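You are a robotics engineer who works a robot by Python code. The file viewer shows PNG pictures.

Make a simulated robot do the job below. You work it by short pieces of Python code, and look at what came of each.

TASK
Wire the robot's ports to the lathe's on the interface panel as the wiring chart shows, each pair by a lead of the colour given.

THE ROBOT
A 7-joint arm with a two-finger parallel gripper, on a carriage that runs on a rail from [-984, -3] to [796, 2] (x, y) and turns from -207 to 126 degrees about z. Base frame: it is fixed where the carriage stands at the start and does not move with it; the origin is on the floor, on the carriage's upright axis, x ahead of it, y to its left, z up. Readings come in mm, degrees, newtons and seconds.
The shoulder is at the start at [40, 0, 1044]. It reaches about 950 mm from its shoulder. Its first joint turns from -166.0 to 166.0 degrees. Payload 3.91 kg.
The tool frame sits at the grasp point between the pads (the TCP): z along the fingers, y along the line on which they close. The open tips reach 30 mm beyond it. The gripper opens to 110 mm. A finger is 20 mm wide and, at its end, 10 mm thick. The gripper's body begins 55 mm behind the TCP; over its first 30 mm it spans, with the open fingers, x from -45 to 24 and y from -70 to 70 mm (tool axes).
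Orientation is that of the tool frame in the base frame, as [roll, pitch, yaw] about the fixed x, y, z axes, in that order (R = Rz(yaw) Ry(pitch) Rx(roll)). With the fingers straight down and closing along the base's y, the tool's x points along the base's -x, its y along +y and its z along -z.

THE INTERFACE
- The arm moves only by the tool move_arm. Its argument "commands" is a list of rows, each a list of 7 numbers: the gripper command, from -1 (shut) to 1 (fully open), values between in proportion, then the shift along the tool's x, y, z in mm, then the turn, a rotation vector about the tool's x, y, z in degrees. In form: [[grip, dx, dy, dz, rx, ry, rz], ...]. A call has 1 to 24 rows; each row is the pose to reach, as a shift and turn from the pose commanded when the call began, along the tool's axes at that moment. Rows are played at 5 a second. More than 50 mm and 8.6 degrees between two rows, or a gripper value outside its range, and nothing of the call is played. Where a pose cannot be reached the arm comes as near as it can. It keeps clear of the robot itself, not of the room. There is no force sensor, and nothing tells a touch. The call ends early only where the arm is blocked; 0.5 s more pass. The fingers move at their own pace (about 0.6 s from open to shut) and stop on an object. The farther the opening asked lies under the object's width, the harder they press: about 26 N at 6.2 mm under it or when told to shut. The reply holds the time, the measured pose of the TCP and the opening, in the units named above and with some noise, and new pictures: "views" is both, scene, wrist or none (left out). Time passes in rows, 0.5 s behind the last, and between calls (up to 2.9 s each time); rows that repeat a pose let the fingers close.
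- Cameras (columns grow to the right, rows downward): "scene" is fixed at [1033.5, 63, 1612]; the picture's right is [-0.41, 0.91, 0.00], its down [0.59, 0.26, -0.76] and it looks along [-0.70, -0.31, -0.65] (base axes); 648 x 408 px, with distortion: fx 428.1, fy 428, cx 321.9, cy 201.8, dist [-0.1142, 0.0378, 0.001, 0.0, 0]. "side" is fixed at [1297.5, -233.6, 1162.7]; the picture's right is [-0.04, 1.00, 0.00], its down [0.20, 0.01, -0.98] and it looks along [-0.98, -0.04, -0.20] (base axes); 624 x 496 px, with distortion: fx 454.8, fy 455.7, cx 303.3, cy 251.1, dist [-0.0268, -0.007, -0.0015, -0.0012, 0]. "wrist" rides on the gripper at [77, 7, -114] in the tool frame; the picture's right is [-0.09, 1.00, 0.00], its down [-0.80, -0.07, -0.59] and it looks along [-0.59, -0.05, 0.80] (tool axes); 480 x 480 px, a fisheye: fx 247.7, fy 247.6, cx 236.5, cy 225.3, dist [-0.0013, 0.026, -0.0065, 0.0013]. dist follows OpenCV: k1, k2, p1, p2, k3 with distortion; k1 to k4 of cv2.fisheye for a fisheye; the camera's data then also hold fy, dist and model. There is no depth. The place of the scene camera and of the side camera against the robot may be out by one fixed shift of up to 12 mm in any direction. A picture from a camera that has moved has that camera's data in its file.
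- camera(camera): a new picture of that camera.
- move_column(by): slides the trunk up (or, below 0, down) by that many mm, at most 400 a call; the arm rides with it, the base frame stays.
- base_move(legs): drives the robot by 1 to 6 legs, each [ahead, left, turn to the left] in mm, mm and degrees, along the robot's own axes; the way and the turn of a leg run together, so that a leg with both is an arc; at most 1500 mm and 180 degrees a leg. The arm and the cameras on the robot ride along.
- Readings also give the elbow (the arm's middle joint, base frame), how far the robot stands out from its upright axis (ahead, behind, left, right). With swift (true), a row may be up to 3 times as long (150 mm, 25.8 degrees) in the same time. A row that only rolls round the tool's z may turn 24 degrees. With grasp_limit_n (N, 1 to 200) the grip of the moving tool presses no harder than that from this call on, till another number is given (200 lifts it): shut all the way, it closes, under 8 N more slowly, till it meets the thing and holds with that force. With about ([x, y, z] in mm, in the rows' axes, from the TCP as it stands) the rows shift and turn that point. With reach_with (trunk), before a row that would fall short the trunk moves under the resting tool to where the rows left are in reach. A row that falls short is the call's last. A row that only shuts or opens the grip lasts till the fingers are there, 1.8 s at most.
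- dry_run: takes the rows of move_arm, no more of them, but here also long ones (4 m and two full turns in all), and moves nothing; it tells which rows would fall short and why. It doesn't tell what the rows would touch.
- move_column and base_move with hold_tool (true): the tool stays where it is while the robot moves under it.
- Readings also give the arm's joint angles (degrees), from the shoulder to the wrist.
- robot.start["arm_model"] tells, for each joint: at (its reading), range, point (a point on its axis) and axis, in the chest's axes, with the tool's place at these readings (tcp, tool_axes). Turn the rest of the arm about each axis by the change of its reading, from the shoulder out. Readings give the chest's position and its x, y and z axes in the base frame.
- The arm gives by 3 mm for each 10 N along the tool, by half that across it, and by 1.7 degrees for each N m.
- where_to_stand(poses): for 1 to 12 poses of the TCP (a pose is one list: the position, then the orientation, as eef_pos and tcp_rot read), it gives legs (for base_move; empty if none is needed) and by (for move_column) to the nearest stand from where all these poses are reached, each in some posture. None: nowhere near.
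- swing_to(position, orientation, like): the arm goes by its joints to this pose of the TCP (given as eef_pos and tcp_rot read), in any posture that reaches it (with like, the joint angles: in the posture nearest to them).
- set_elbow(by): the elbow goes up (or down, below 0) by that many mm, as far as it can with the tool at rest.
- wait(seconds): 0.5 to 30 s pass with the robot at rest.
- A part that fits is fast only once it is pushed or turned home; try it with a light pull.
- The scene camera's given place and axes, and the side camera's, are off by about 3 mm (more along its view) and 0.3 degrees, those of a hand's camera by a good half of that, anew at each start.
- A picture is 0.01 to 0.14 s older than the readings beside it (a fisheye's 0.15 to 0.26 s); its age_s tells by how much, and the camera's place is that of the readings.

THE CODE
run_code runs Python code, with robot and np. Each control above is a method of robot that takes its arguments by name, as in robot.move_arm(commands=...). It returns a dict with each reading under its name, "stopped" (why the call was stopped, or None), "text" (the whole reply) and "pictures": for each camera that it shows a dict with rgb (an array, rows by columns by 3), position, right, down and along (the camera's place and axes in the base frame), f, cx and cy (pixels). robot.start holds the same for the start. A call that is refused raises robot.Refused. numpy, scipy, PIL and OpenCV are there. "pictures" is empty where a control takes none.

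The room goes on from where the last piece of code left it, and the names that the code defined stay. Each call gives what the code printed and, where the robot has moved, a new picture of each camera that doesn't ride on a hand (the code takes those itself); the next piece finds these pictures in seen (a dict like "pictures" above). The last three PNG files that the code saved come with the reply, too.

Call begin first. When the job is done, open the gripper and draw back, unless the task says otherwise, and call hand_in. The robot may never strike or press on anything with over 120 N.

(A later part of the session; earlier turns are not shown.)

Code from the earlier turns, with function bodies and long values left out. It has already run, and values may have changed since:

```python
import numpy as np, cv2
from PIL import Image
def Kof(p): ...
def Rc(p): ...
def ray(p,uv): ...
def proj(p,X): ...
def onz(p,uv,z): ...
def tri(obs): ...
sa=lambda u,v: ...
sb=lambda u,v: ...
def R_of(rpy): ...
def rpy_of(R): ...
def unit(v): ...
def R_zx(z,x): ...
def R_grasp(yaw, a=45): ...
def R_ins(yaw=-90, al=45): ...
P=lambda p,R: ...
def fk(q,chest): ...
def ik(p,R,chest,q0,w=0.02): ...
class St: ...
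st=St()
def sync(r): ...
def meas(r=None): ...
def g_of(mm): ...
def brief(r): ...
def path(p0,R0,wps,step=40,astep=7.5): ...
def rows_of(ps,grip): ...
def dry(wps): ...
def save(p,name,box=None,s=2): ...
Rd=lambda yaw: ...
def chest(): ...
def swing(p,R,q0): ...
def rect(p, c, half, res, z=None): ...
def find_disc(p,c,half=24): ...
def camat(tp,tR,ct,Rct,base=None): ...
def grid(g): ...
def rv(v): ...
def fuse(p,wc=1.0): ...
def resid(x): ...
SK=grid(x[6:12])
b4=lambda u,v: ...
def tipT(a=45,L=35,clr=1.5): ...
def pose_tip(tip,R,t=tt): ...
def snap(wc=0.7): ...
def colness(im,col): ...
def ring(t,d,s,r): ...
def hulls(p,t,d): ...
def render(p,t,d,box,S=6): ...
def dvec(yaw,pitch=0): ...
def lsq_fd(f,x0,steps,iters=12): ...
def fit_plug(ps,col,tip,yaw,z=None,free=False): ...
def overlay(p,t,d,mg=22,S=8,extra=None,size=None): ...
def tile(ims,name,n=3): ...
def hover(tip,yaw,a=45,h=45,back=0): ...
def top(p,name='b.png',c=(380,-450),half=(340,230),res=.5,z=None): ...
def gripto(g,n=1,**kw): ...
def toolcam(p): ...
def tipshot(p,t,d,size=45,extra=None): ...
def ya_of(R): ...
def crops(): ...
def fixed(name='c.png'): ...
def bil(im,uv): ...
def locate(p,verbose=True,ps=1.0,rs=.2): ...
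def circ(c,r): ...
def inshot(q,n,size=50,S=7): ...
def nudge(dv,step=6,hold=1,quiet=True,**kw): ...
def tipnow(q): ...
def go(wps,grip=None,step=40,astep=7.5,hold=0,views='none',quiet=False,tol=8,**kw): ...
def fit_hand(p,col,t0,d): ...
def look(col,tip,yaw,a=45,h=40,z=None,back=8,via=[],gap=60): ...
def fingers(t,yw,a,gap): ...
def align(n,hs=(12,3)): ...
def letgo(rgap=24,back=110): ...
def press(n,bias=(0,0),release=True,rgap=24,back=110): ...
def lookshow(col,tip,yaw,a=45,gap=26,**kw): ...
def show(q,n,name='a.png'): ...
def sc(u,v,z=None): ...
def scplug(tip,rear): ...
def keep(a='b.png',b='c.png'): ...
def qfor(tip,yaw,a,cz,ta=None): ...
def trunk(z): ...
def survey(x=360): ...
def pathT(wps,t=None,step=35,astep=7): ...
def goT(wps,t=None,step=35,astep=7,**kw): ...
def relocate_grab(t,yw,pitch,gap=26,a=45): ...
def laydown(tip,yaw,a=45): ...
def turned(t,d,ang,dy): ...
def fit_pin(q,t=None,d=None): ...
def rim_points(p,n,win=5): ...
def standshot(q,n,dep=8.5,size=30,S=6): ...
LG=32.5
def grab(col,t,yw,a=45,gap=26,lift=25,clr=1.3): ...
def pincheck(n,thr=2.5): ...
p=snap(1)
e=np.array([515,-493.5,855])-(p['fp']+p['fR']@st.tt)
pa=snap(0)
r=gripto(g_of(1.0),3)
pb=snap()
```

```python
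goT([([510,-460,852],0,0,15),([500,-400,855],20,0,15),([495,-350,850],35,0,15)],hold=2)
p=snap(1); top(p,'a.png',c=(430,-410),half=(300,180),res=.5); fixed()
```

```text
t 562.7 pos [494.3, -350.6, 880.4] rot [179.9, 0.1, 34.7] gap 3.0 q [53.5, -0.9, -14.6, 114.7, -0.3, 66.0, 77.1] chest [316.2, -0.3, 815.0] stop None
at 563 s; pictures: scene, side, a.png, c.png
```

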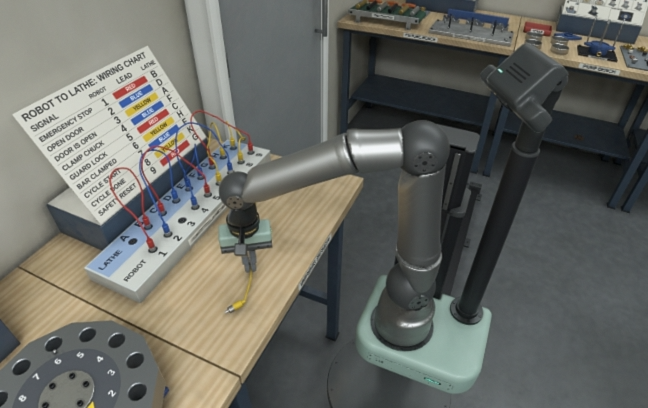

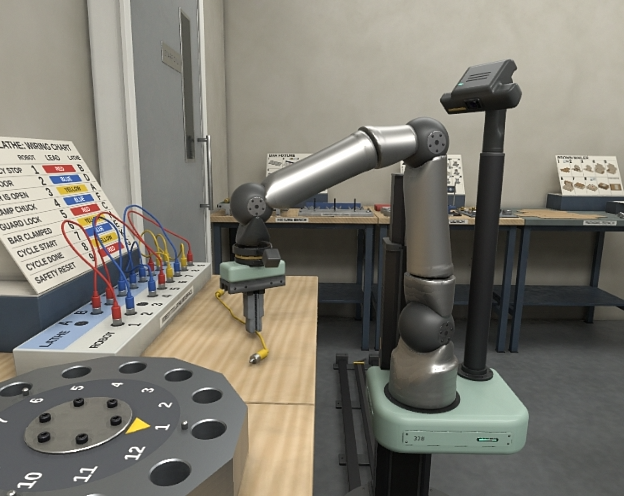

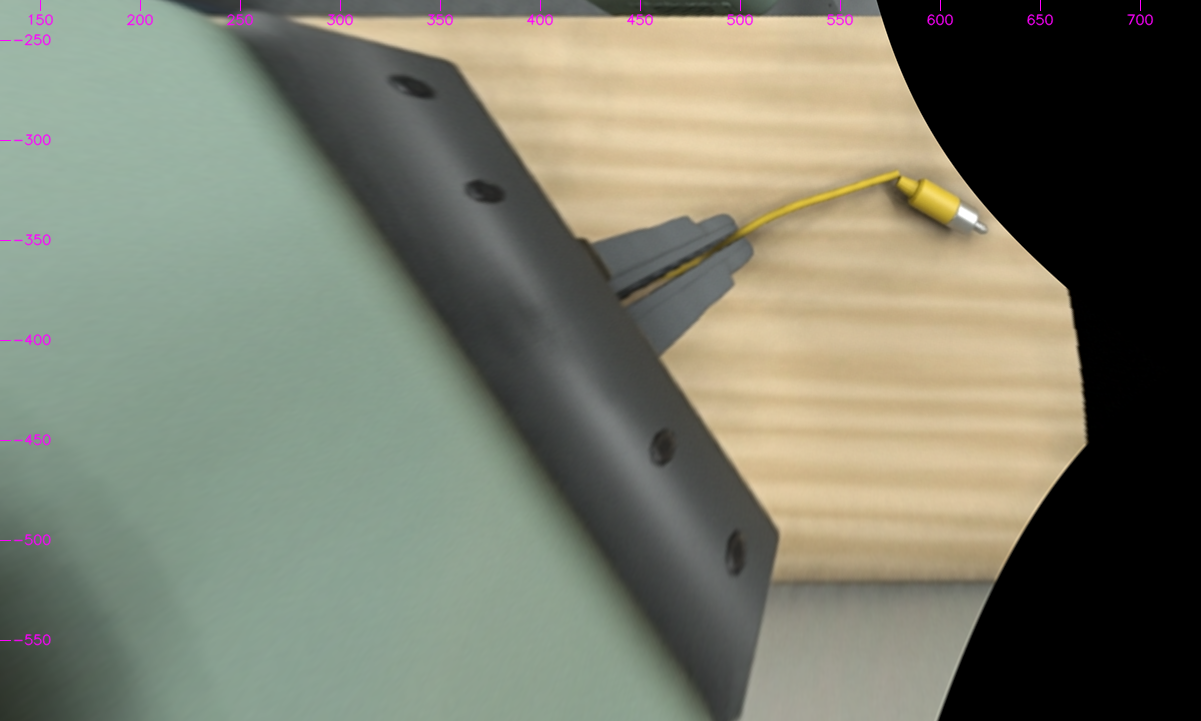

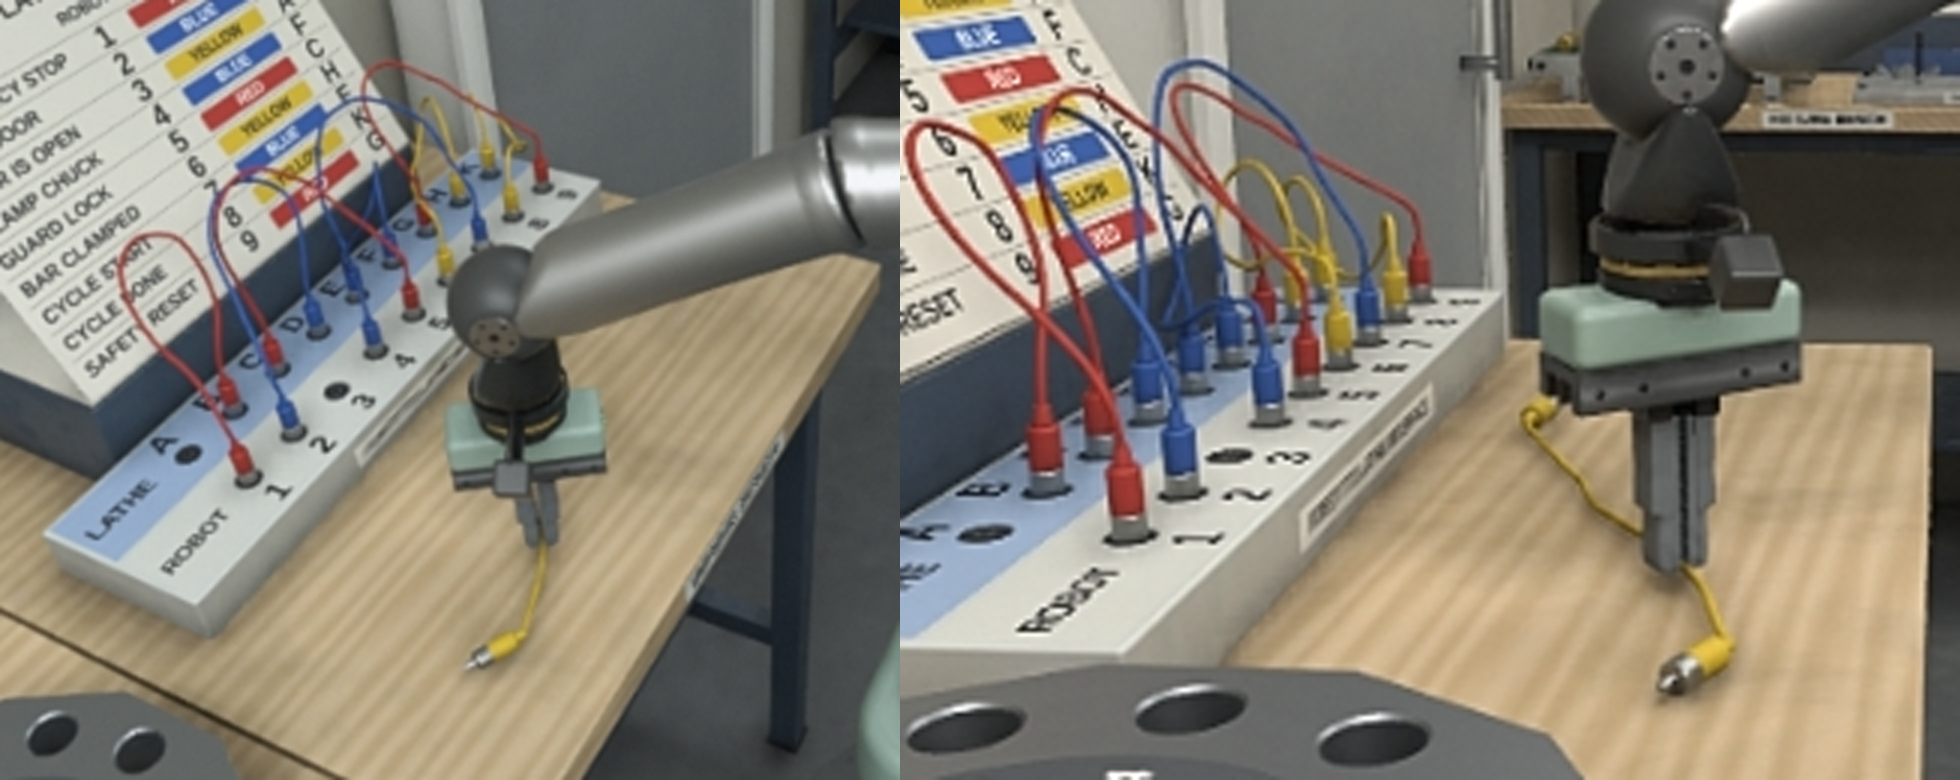

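```python
goT([([492,-362,843],28,0,8)],hold=1,quiet=True)
gripto(g_of(24),3)
nudge([0,0,50],step=15)
st.tt,st.dt=tipT(45,LG,1.3)
goT([([430,-380,1020],90,-5)],hold=2,grip=1,quiet=True)
p=snap(); top(p,'a.png',c=(400,-400),half=(330,180),res=.5); fixed()
```

```text
at 568 s; pictures: scene, side, a.png, c.png
```

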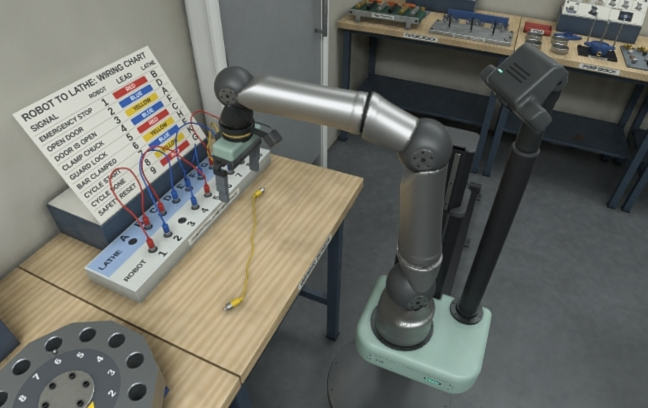

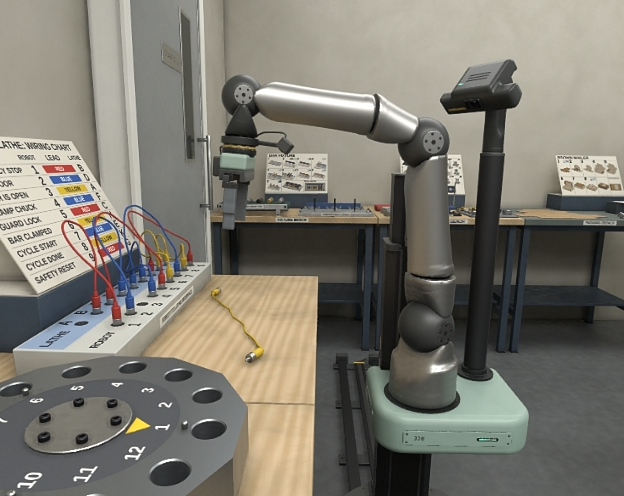

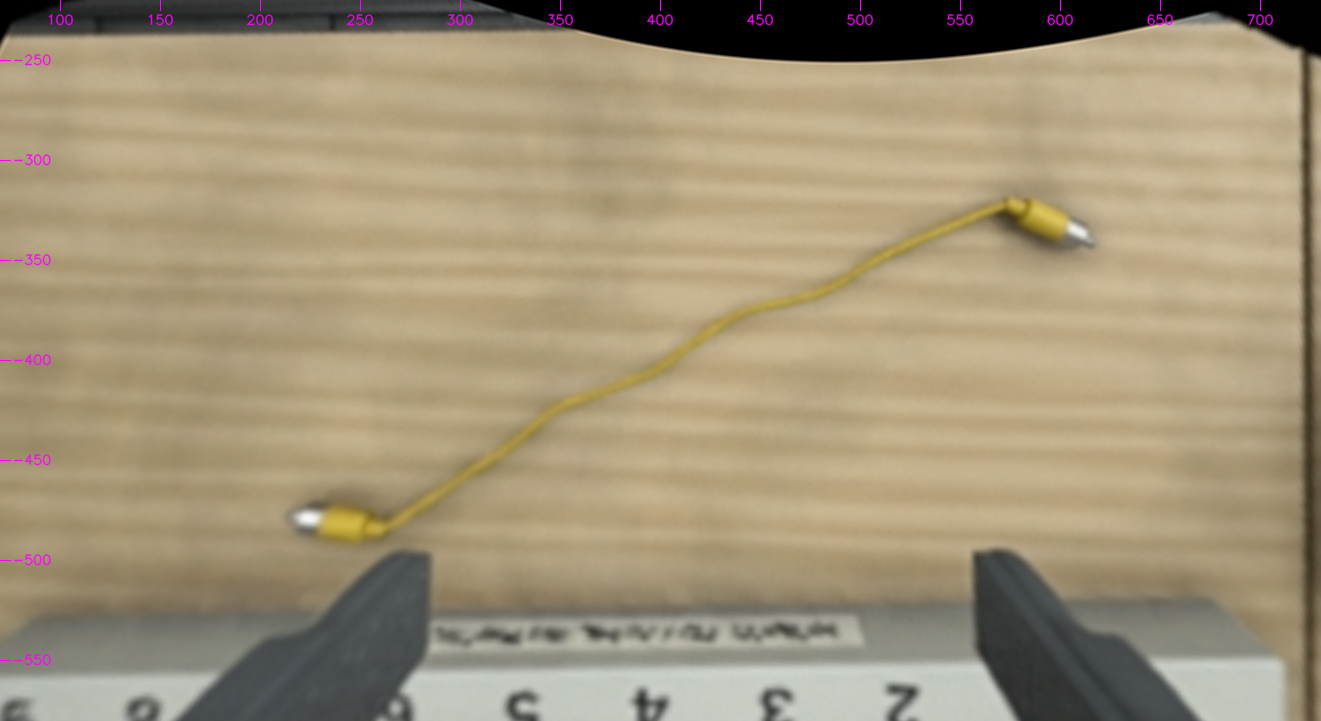

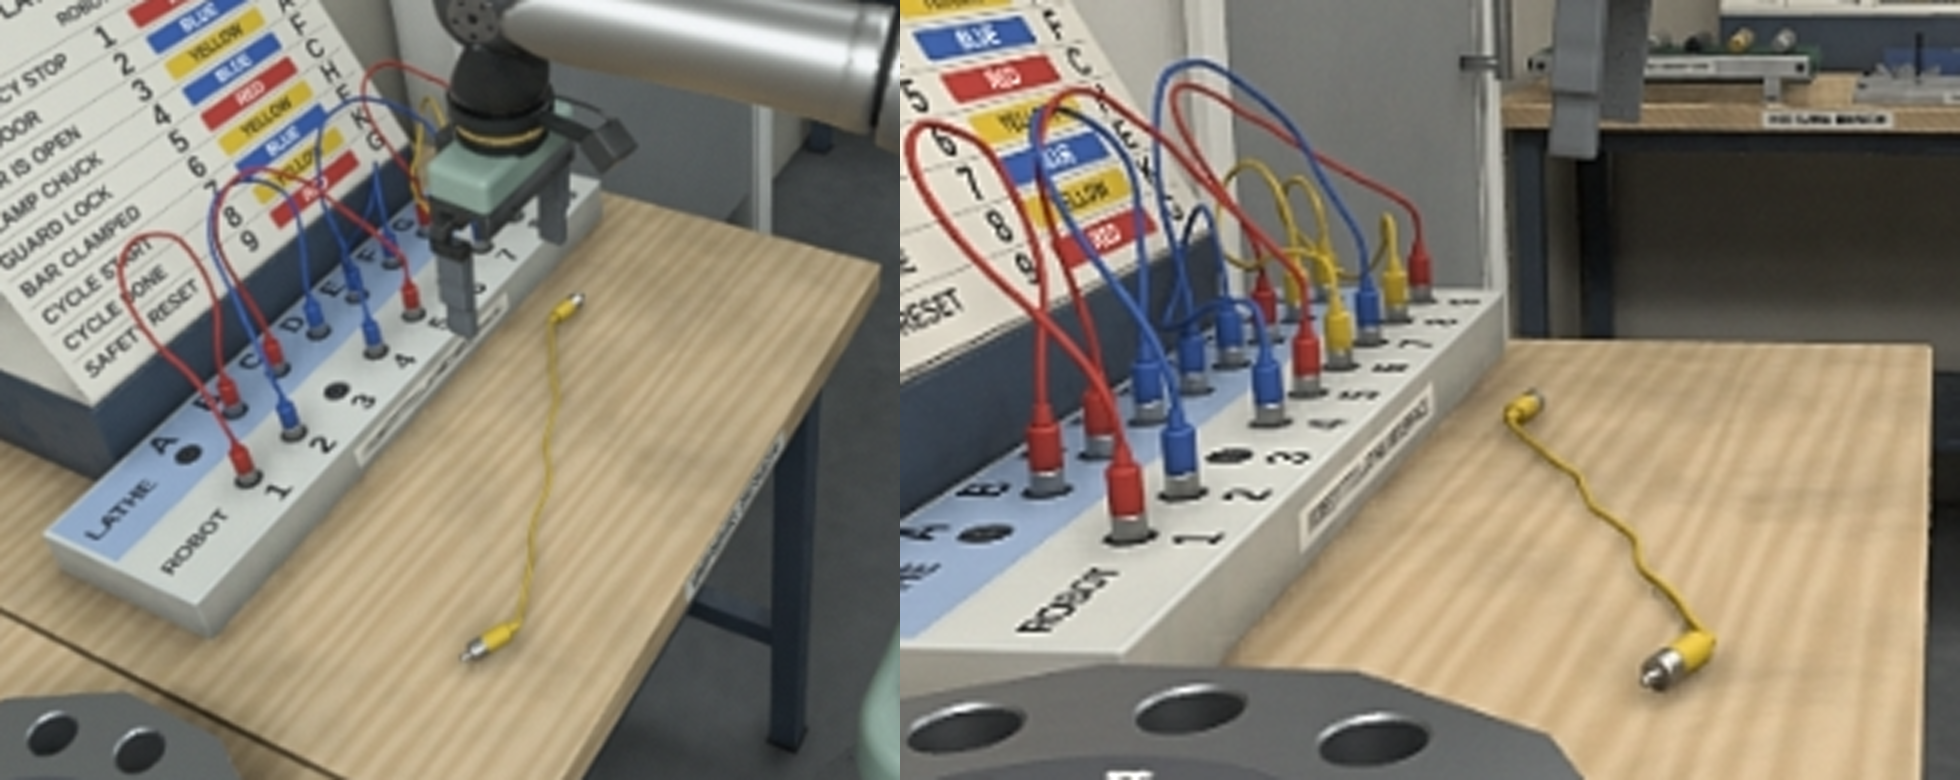

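```python
st.tt,st.dt=tipT(41,34.5,1.6)
p,t,yw=look('y',(215,-478),173,a=41,h=40,gap=30,via=[([330,-400,1000],130,15),([240,-430,950],168,35)])
Image.fromarray(overlay(p,t,dvec(yw),mg=35,S=4,extra=fingers(t,yw,41,26))).save('b.png')
save(p['rgb'],'a.png'); fixed()
```

```text
t 571.9 pos [268.5, -484.0, 911.2] rot [180.0, -41.1, 172.6] gap 29.6 q [68.0, 19.4, -21.4, 93.5, -34.4, 77.8, -71.1] chest [316.8, 0.3, 816.4] stop None
plug [ 215.15 -478.03  846.4 ] 173.2 err 37.5
at 572 s; pictures: scene, side, b.png, a.png, c.png
```

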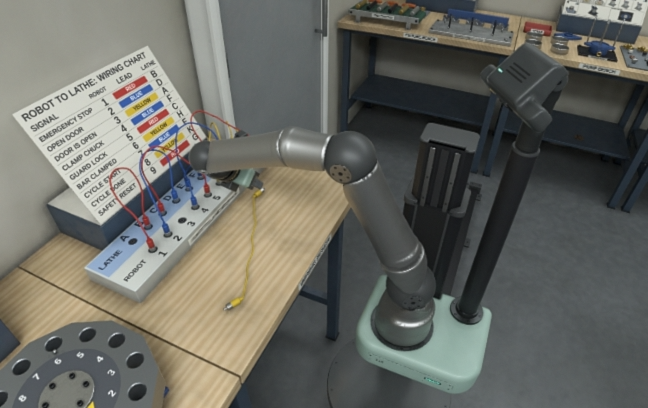

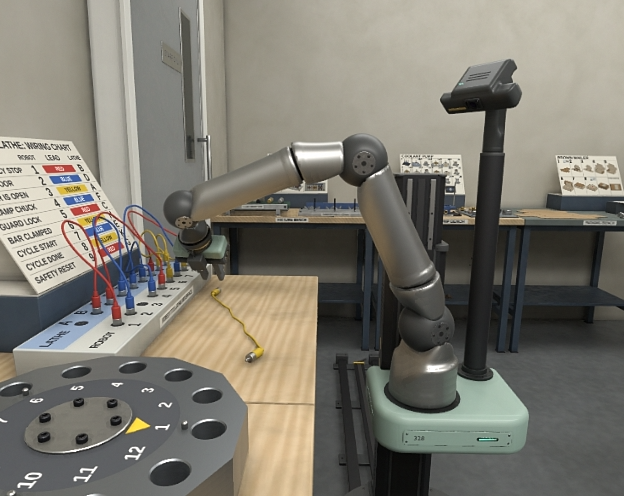

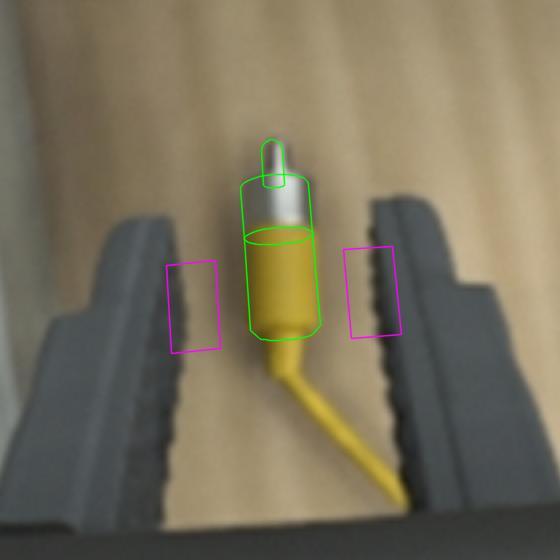

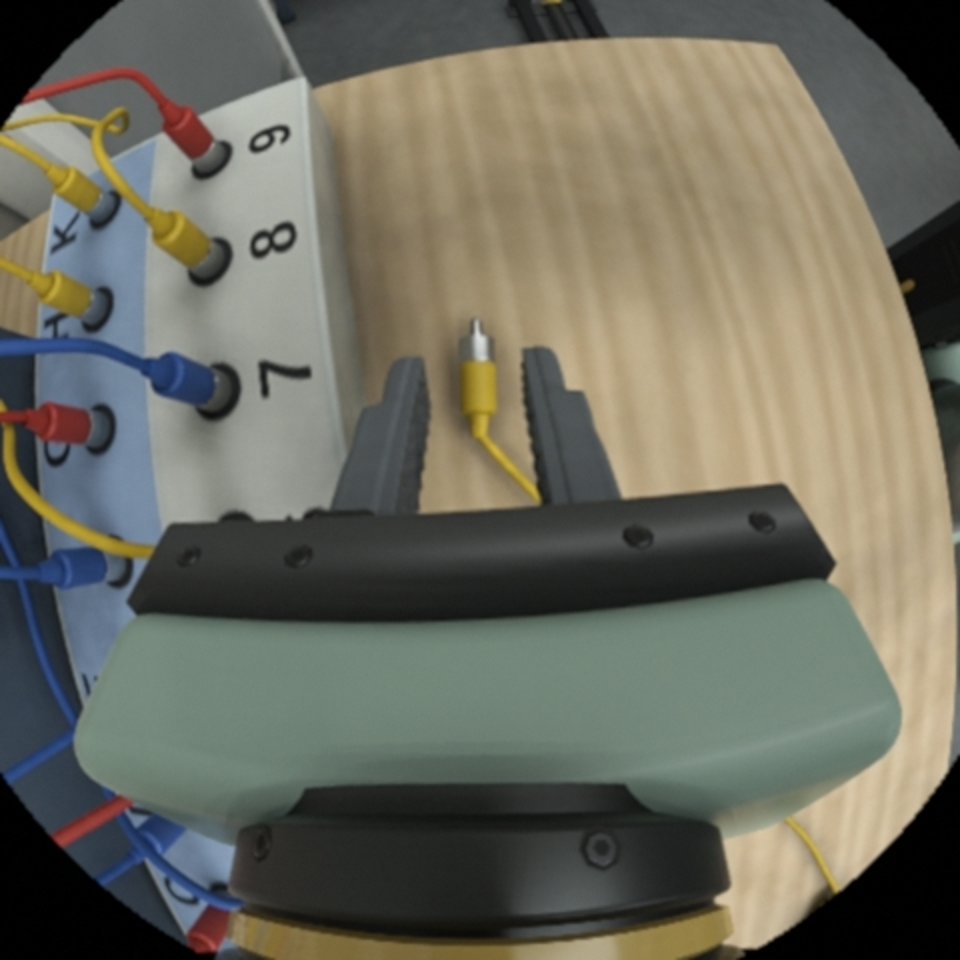

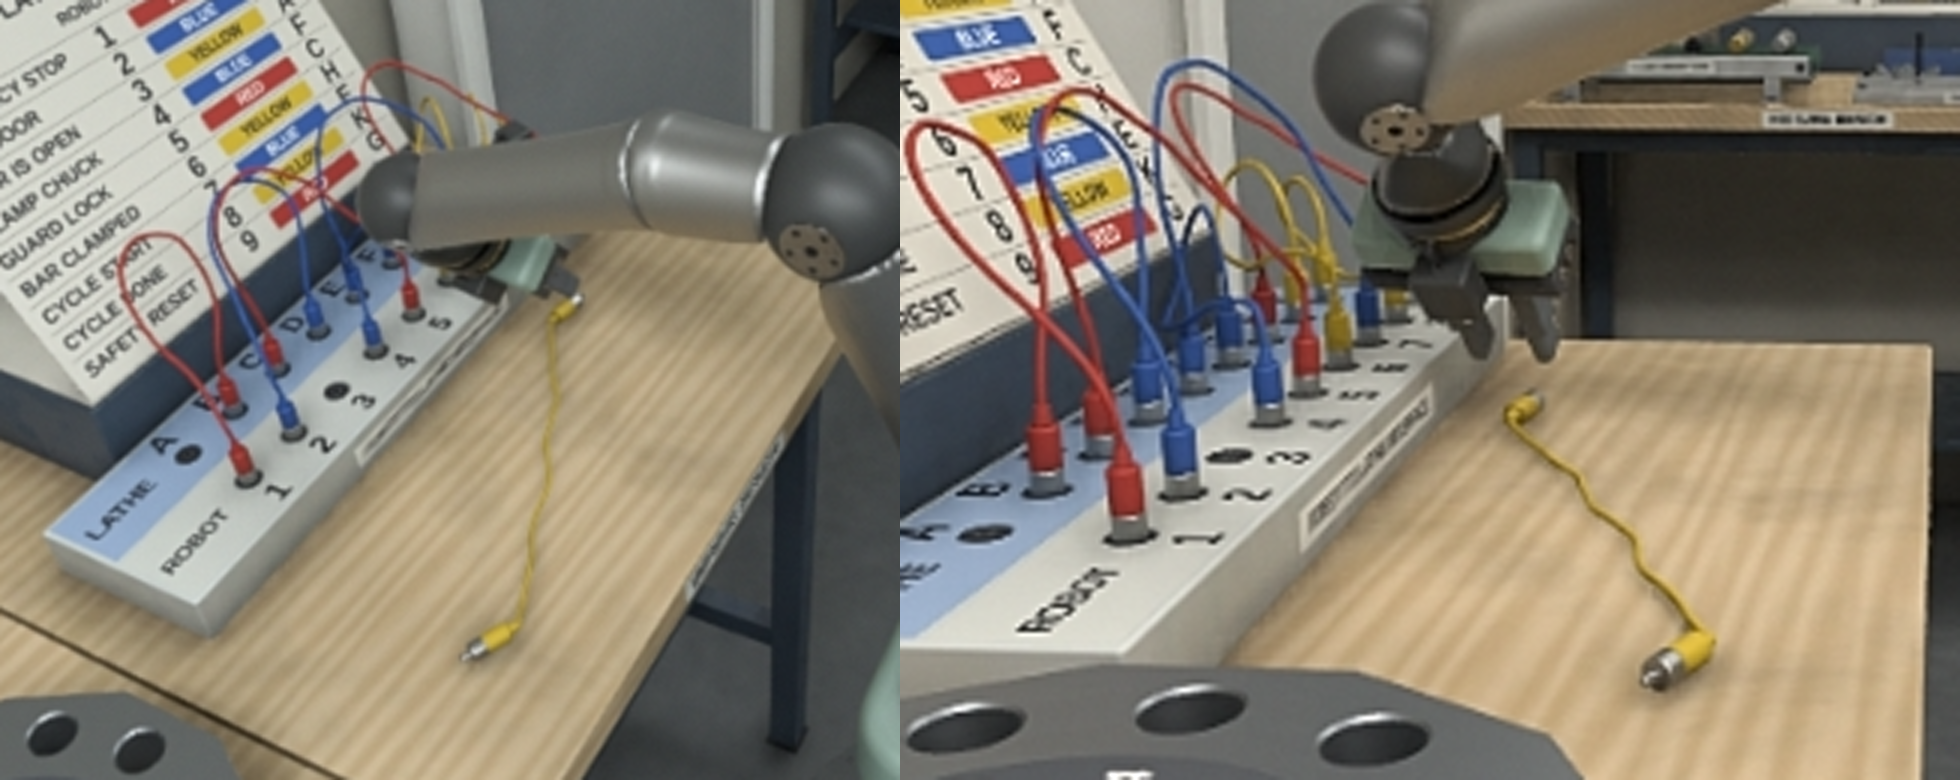

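```python
g=grab('y',t,yw,a=41,gap=24); fixed()
```

```text
gap 13.7 13.7 z [846.1 846.  846. ] corr [ 0.14 -0.55 -0.57] hand fit [-0.43 -0.04] [-0.55 -0.09]
at 576 s; pictures: scene, side, a.png, c.png
```

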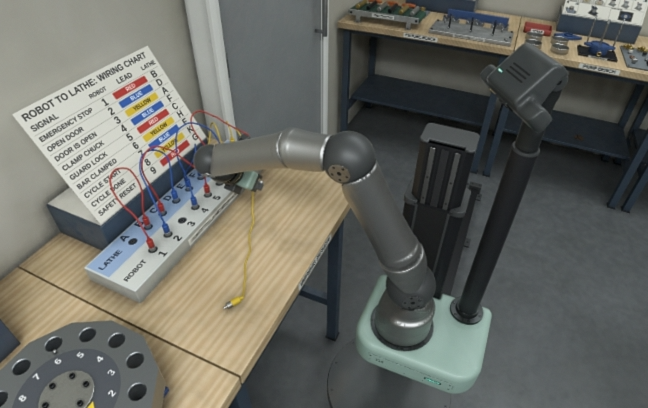

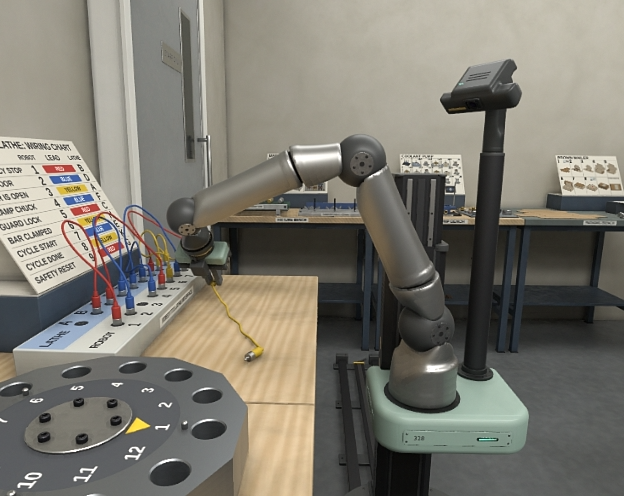

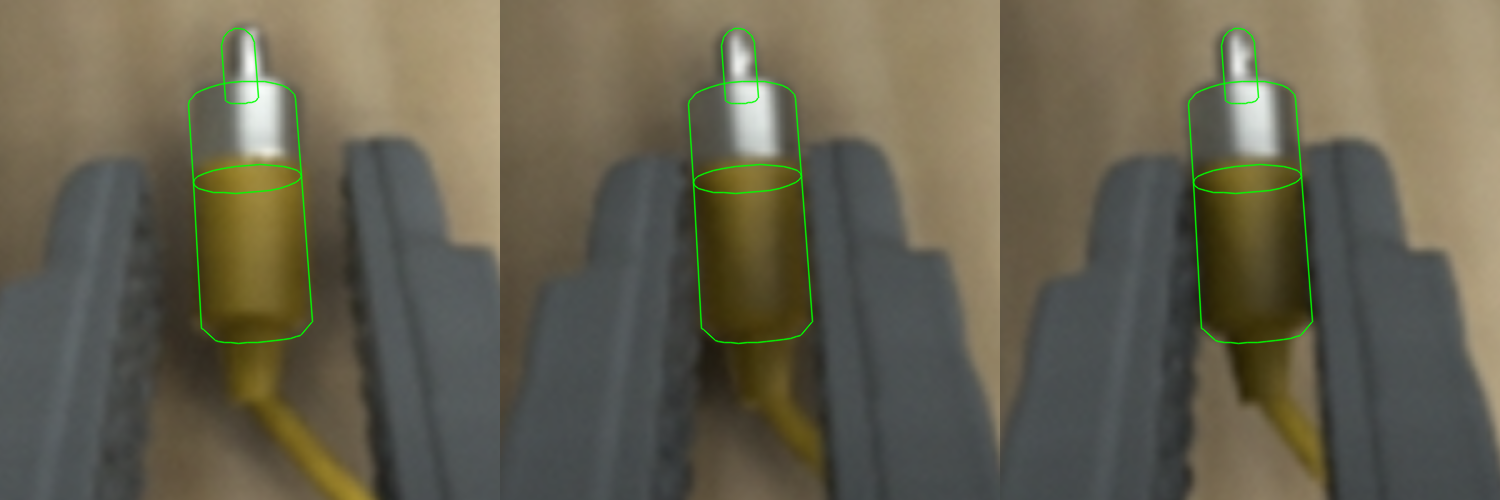

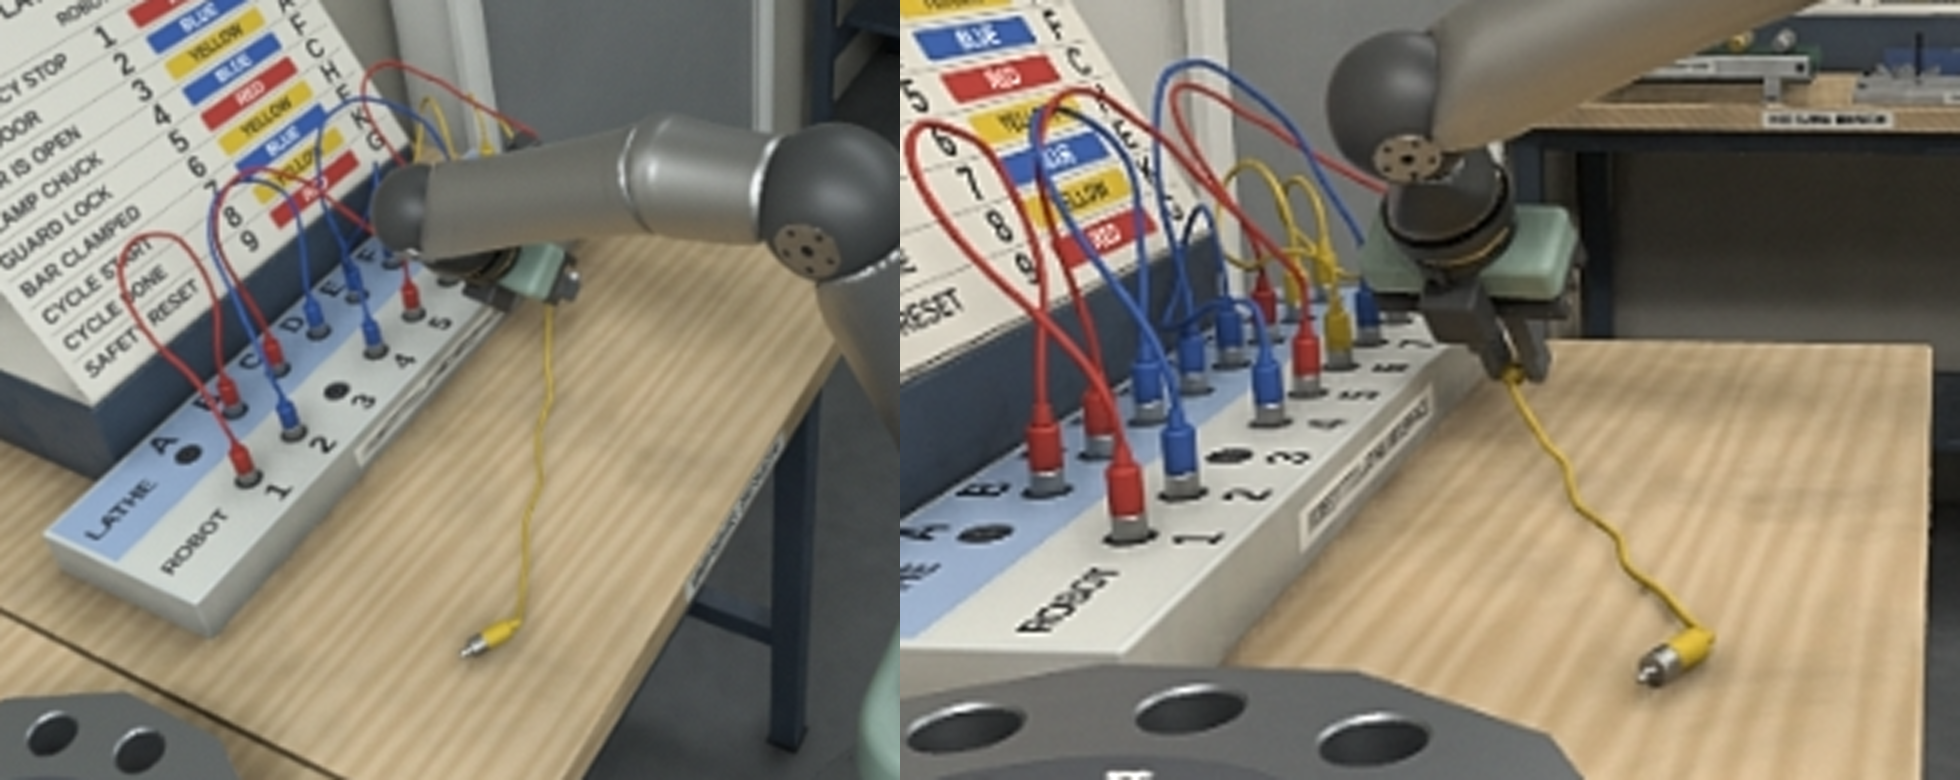

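```python
r=goT([([250,-455,930],165,25),([370,-460,1010],120,-20),([455,-485,970],90,-49)],hold=2)
p=snap(); save(p['rgb'],'a.png'); fixed()
```

```text
t 580.4 pos [454.0, -461.1, 1013.4] rot [179.9, 49.2, 90.0] gap 13.7 q [77.6, -11.2, 4.6, 114.8, -24.1, 30.8, 32.9] chest [316.8, 0.3, 815.9] stop None
at 580 s; pictures: scene, side, a.png, c.png
```

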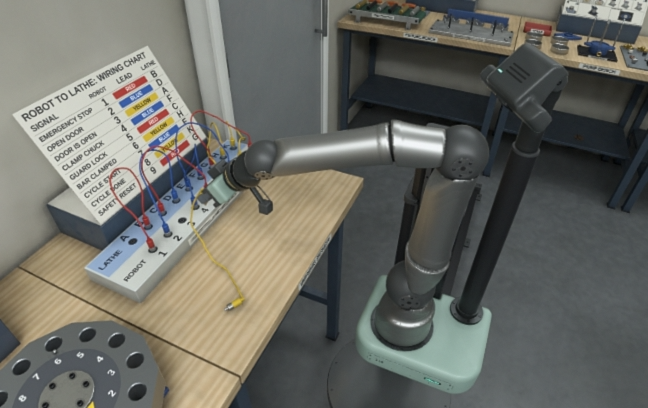

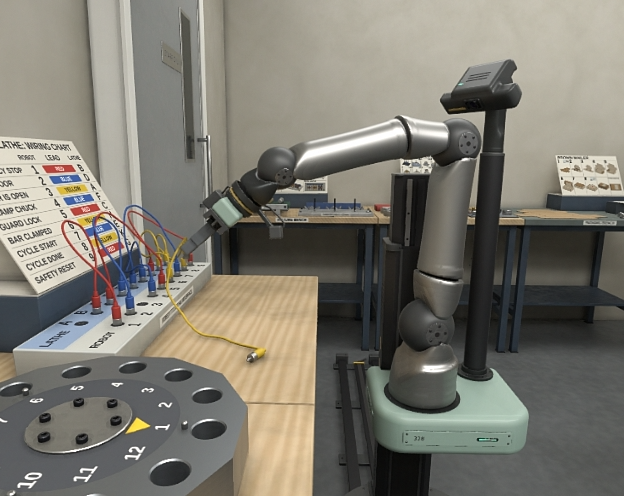

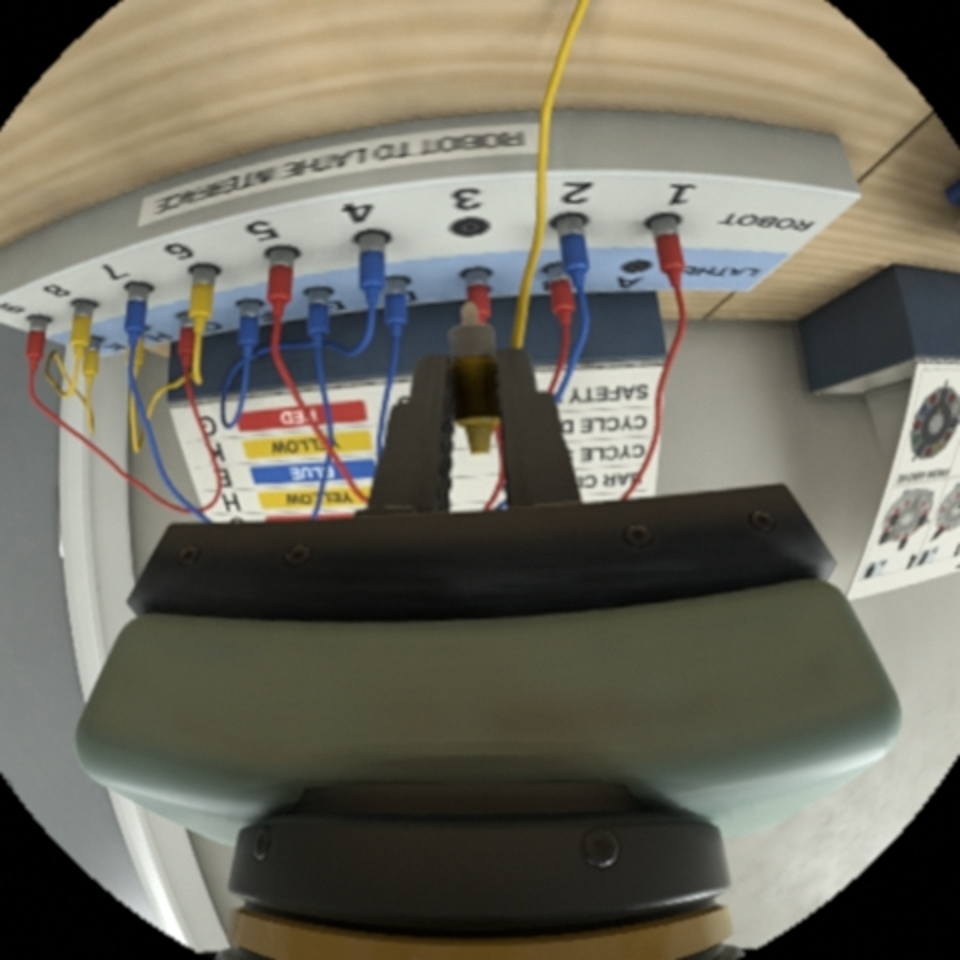

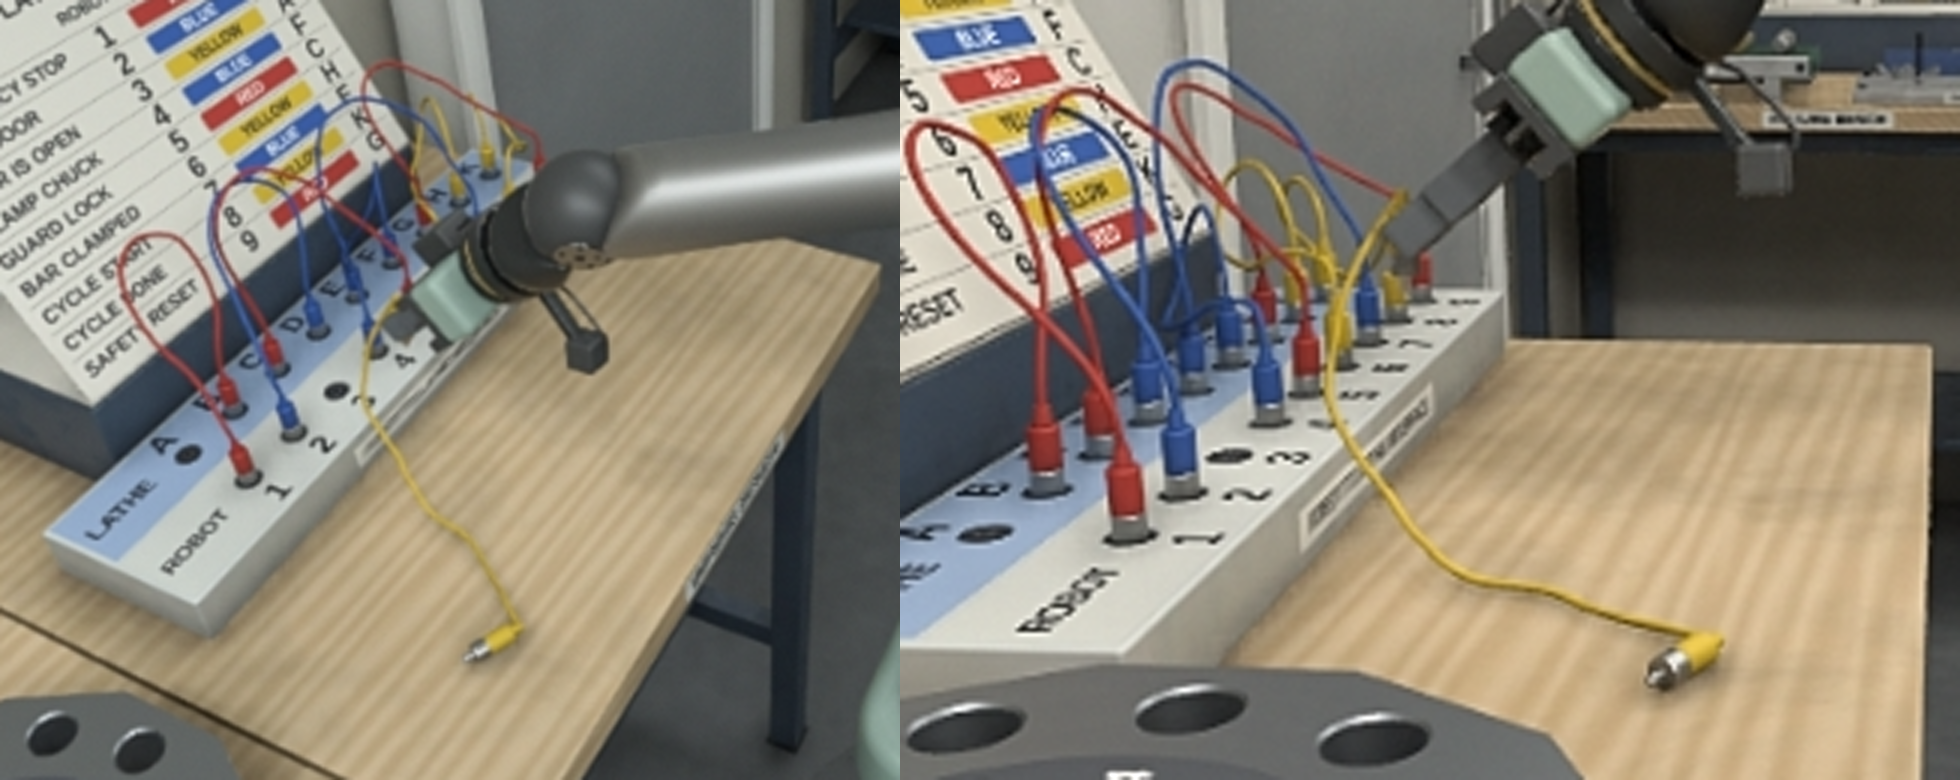

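```python
r=goT([([455,-535,930],90,-49),(SK['3']+[0,0,13],90,-49,20)],hold=2)
x=pincheck('3'); print(x)
p=snap(); save(p['rgb'],'a.png')
fixed()
```

```text
t 581.8 pos [454.6, -552.0, 942.4] rot [179.9, 49.2, 90.0] gap 13.7 q [78.9, 4.3, 3.0, 110.3, -32.7, 20.1, 40.2] chest [316.8, 0.2, 815.9] stop None
pin fit [ 1.66 -0.09] 4.1 hand [ 0.26 -0.14]
(array([ 1.66, -0.09]), 4.102202877817169)
at 582 s; pictures: scene, side, a.png, c.png
```

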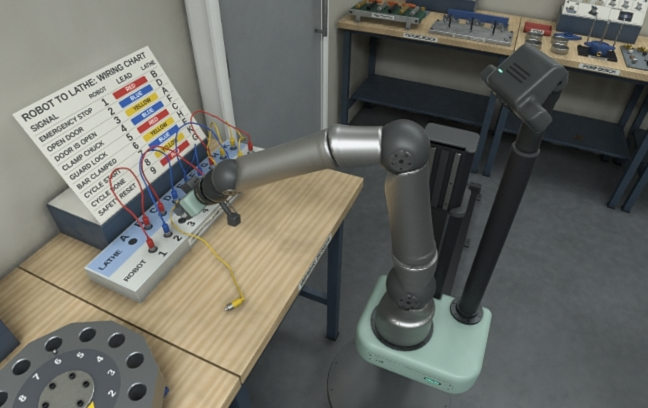

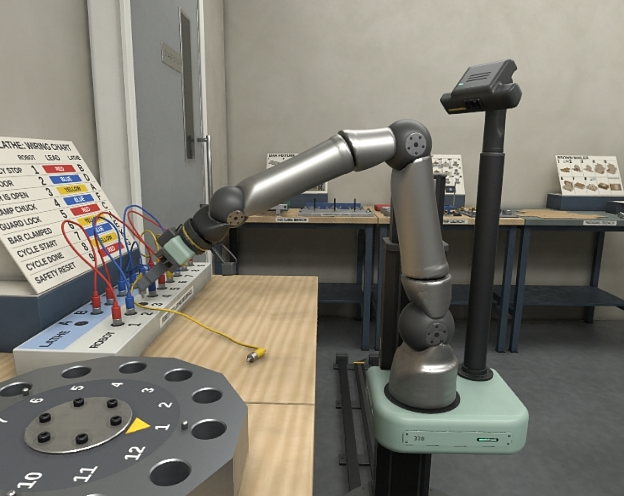

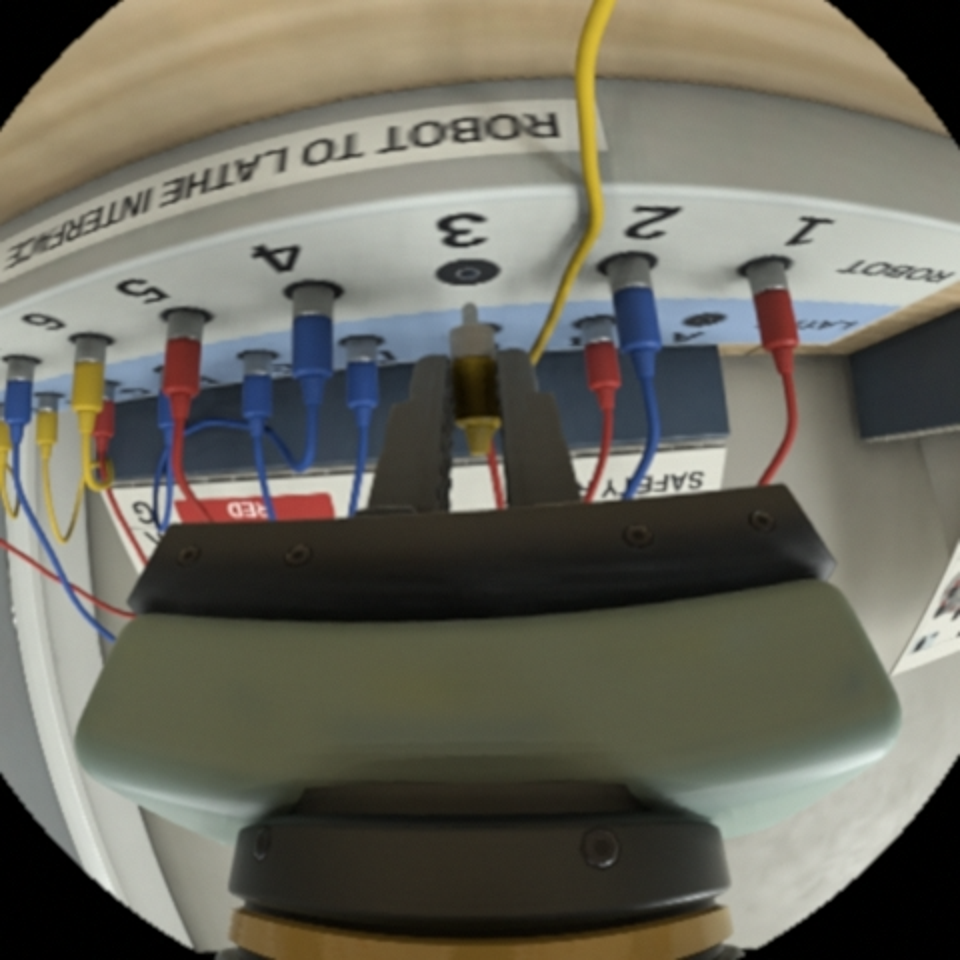

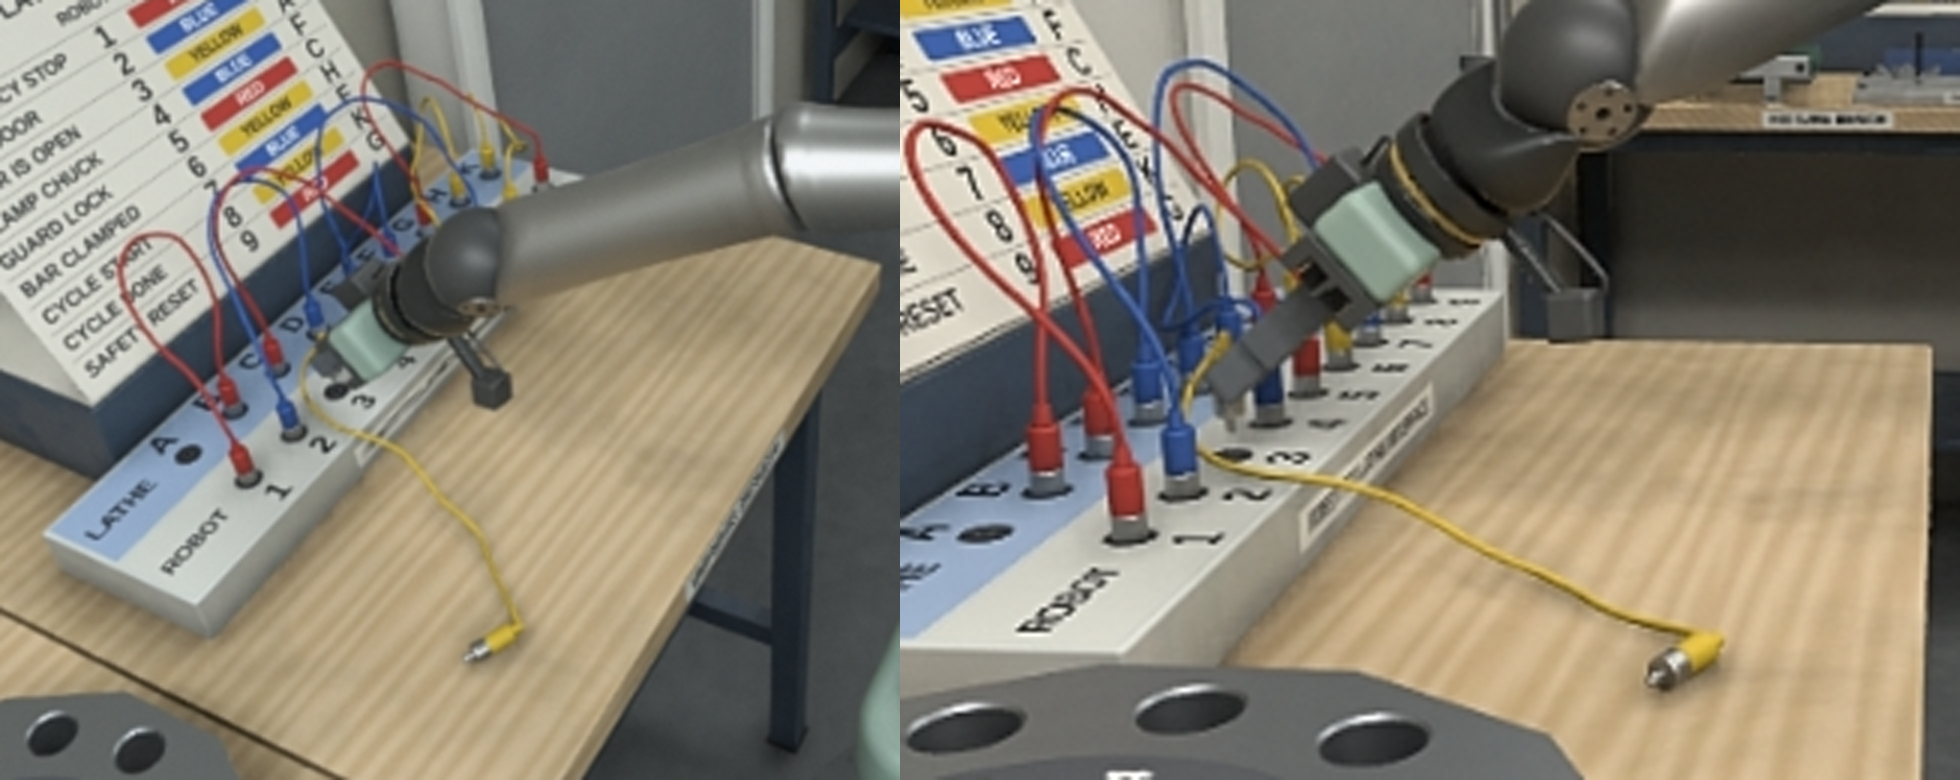

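```python
q=align('3',(6,3.5)); show(q,'3','b.png')
```

```text
loc 1234567ABDE 322 d [ 0.14  0.63 -0.23 -0.24 -0.    0.11 -0.04] mad 0.09
hand fit now [-0.1  -0.32]
tip-socket [-0.16  0.78  3.67] dir [ 0.   -0.01 -1.  ]
at 583 s; pictures: scene, side, b.png
```

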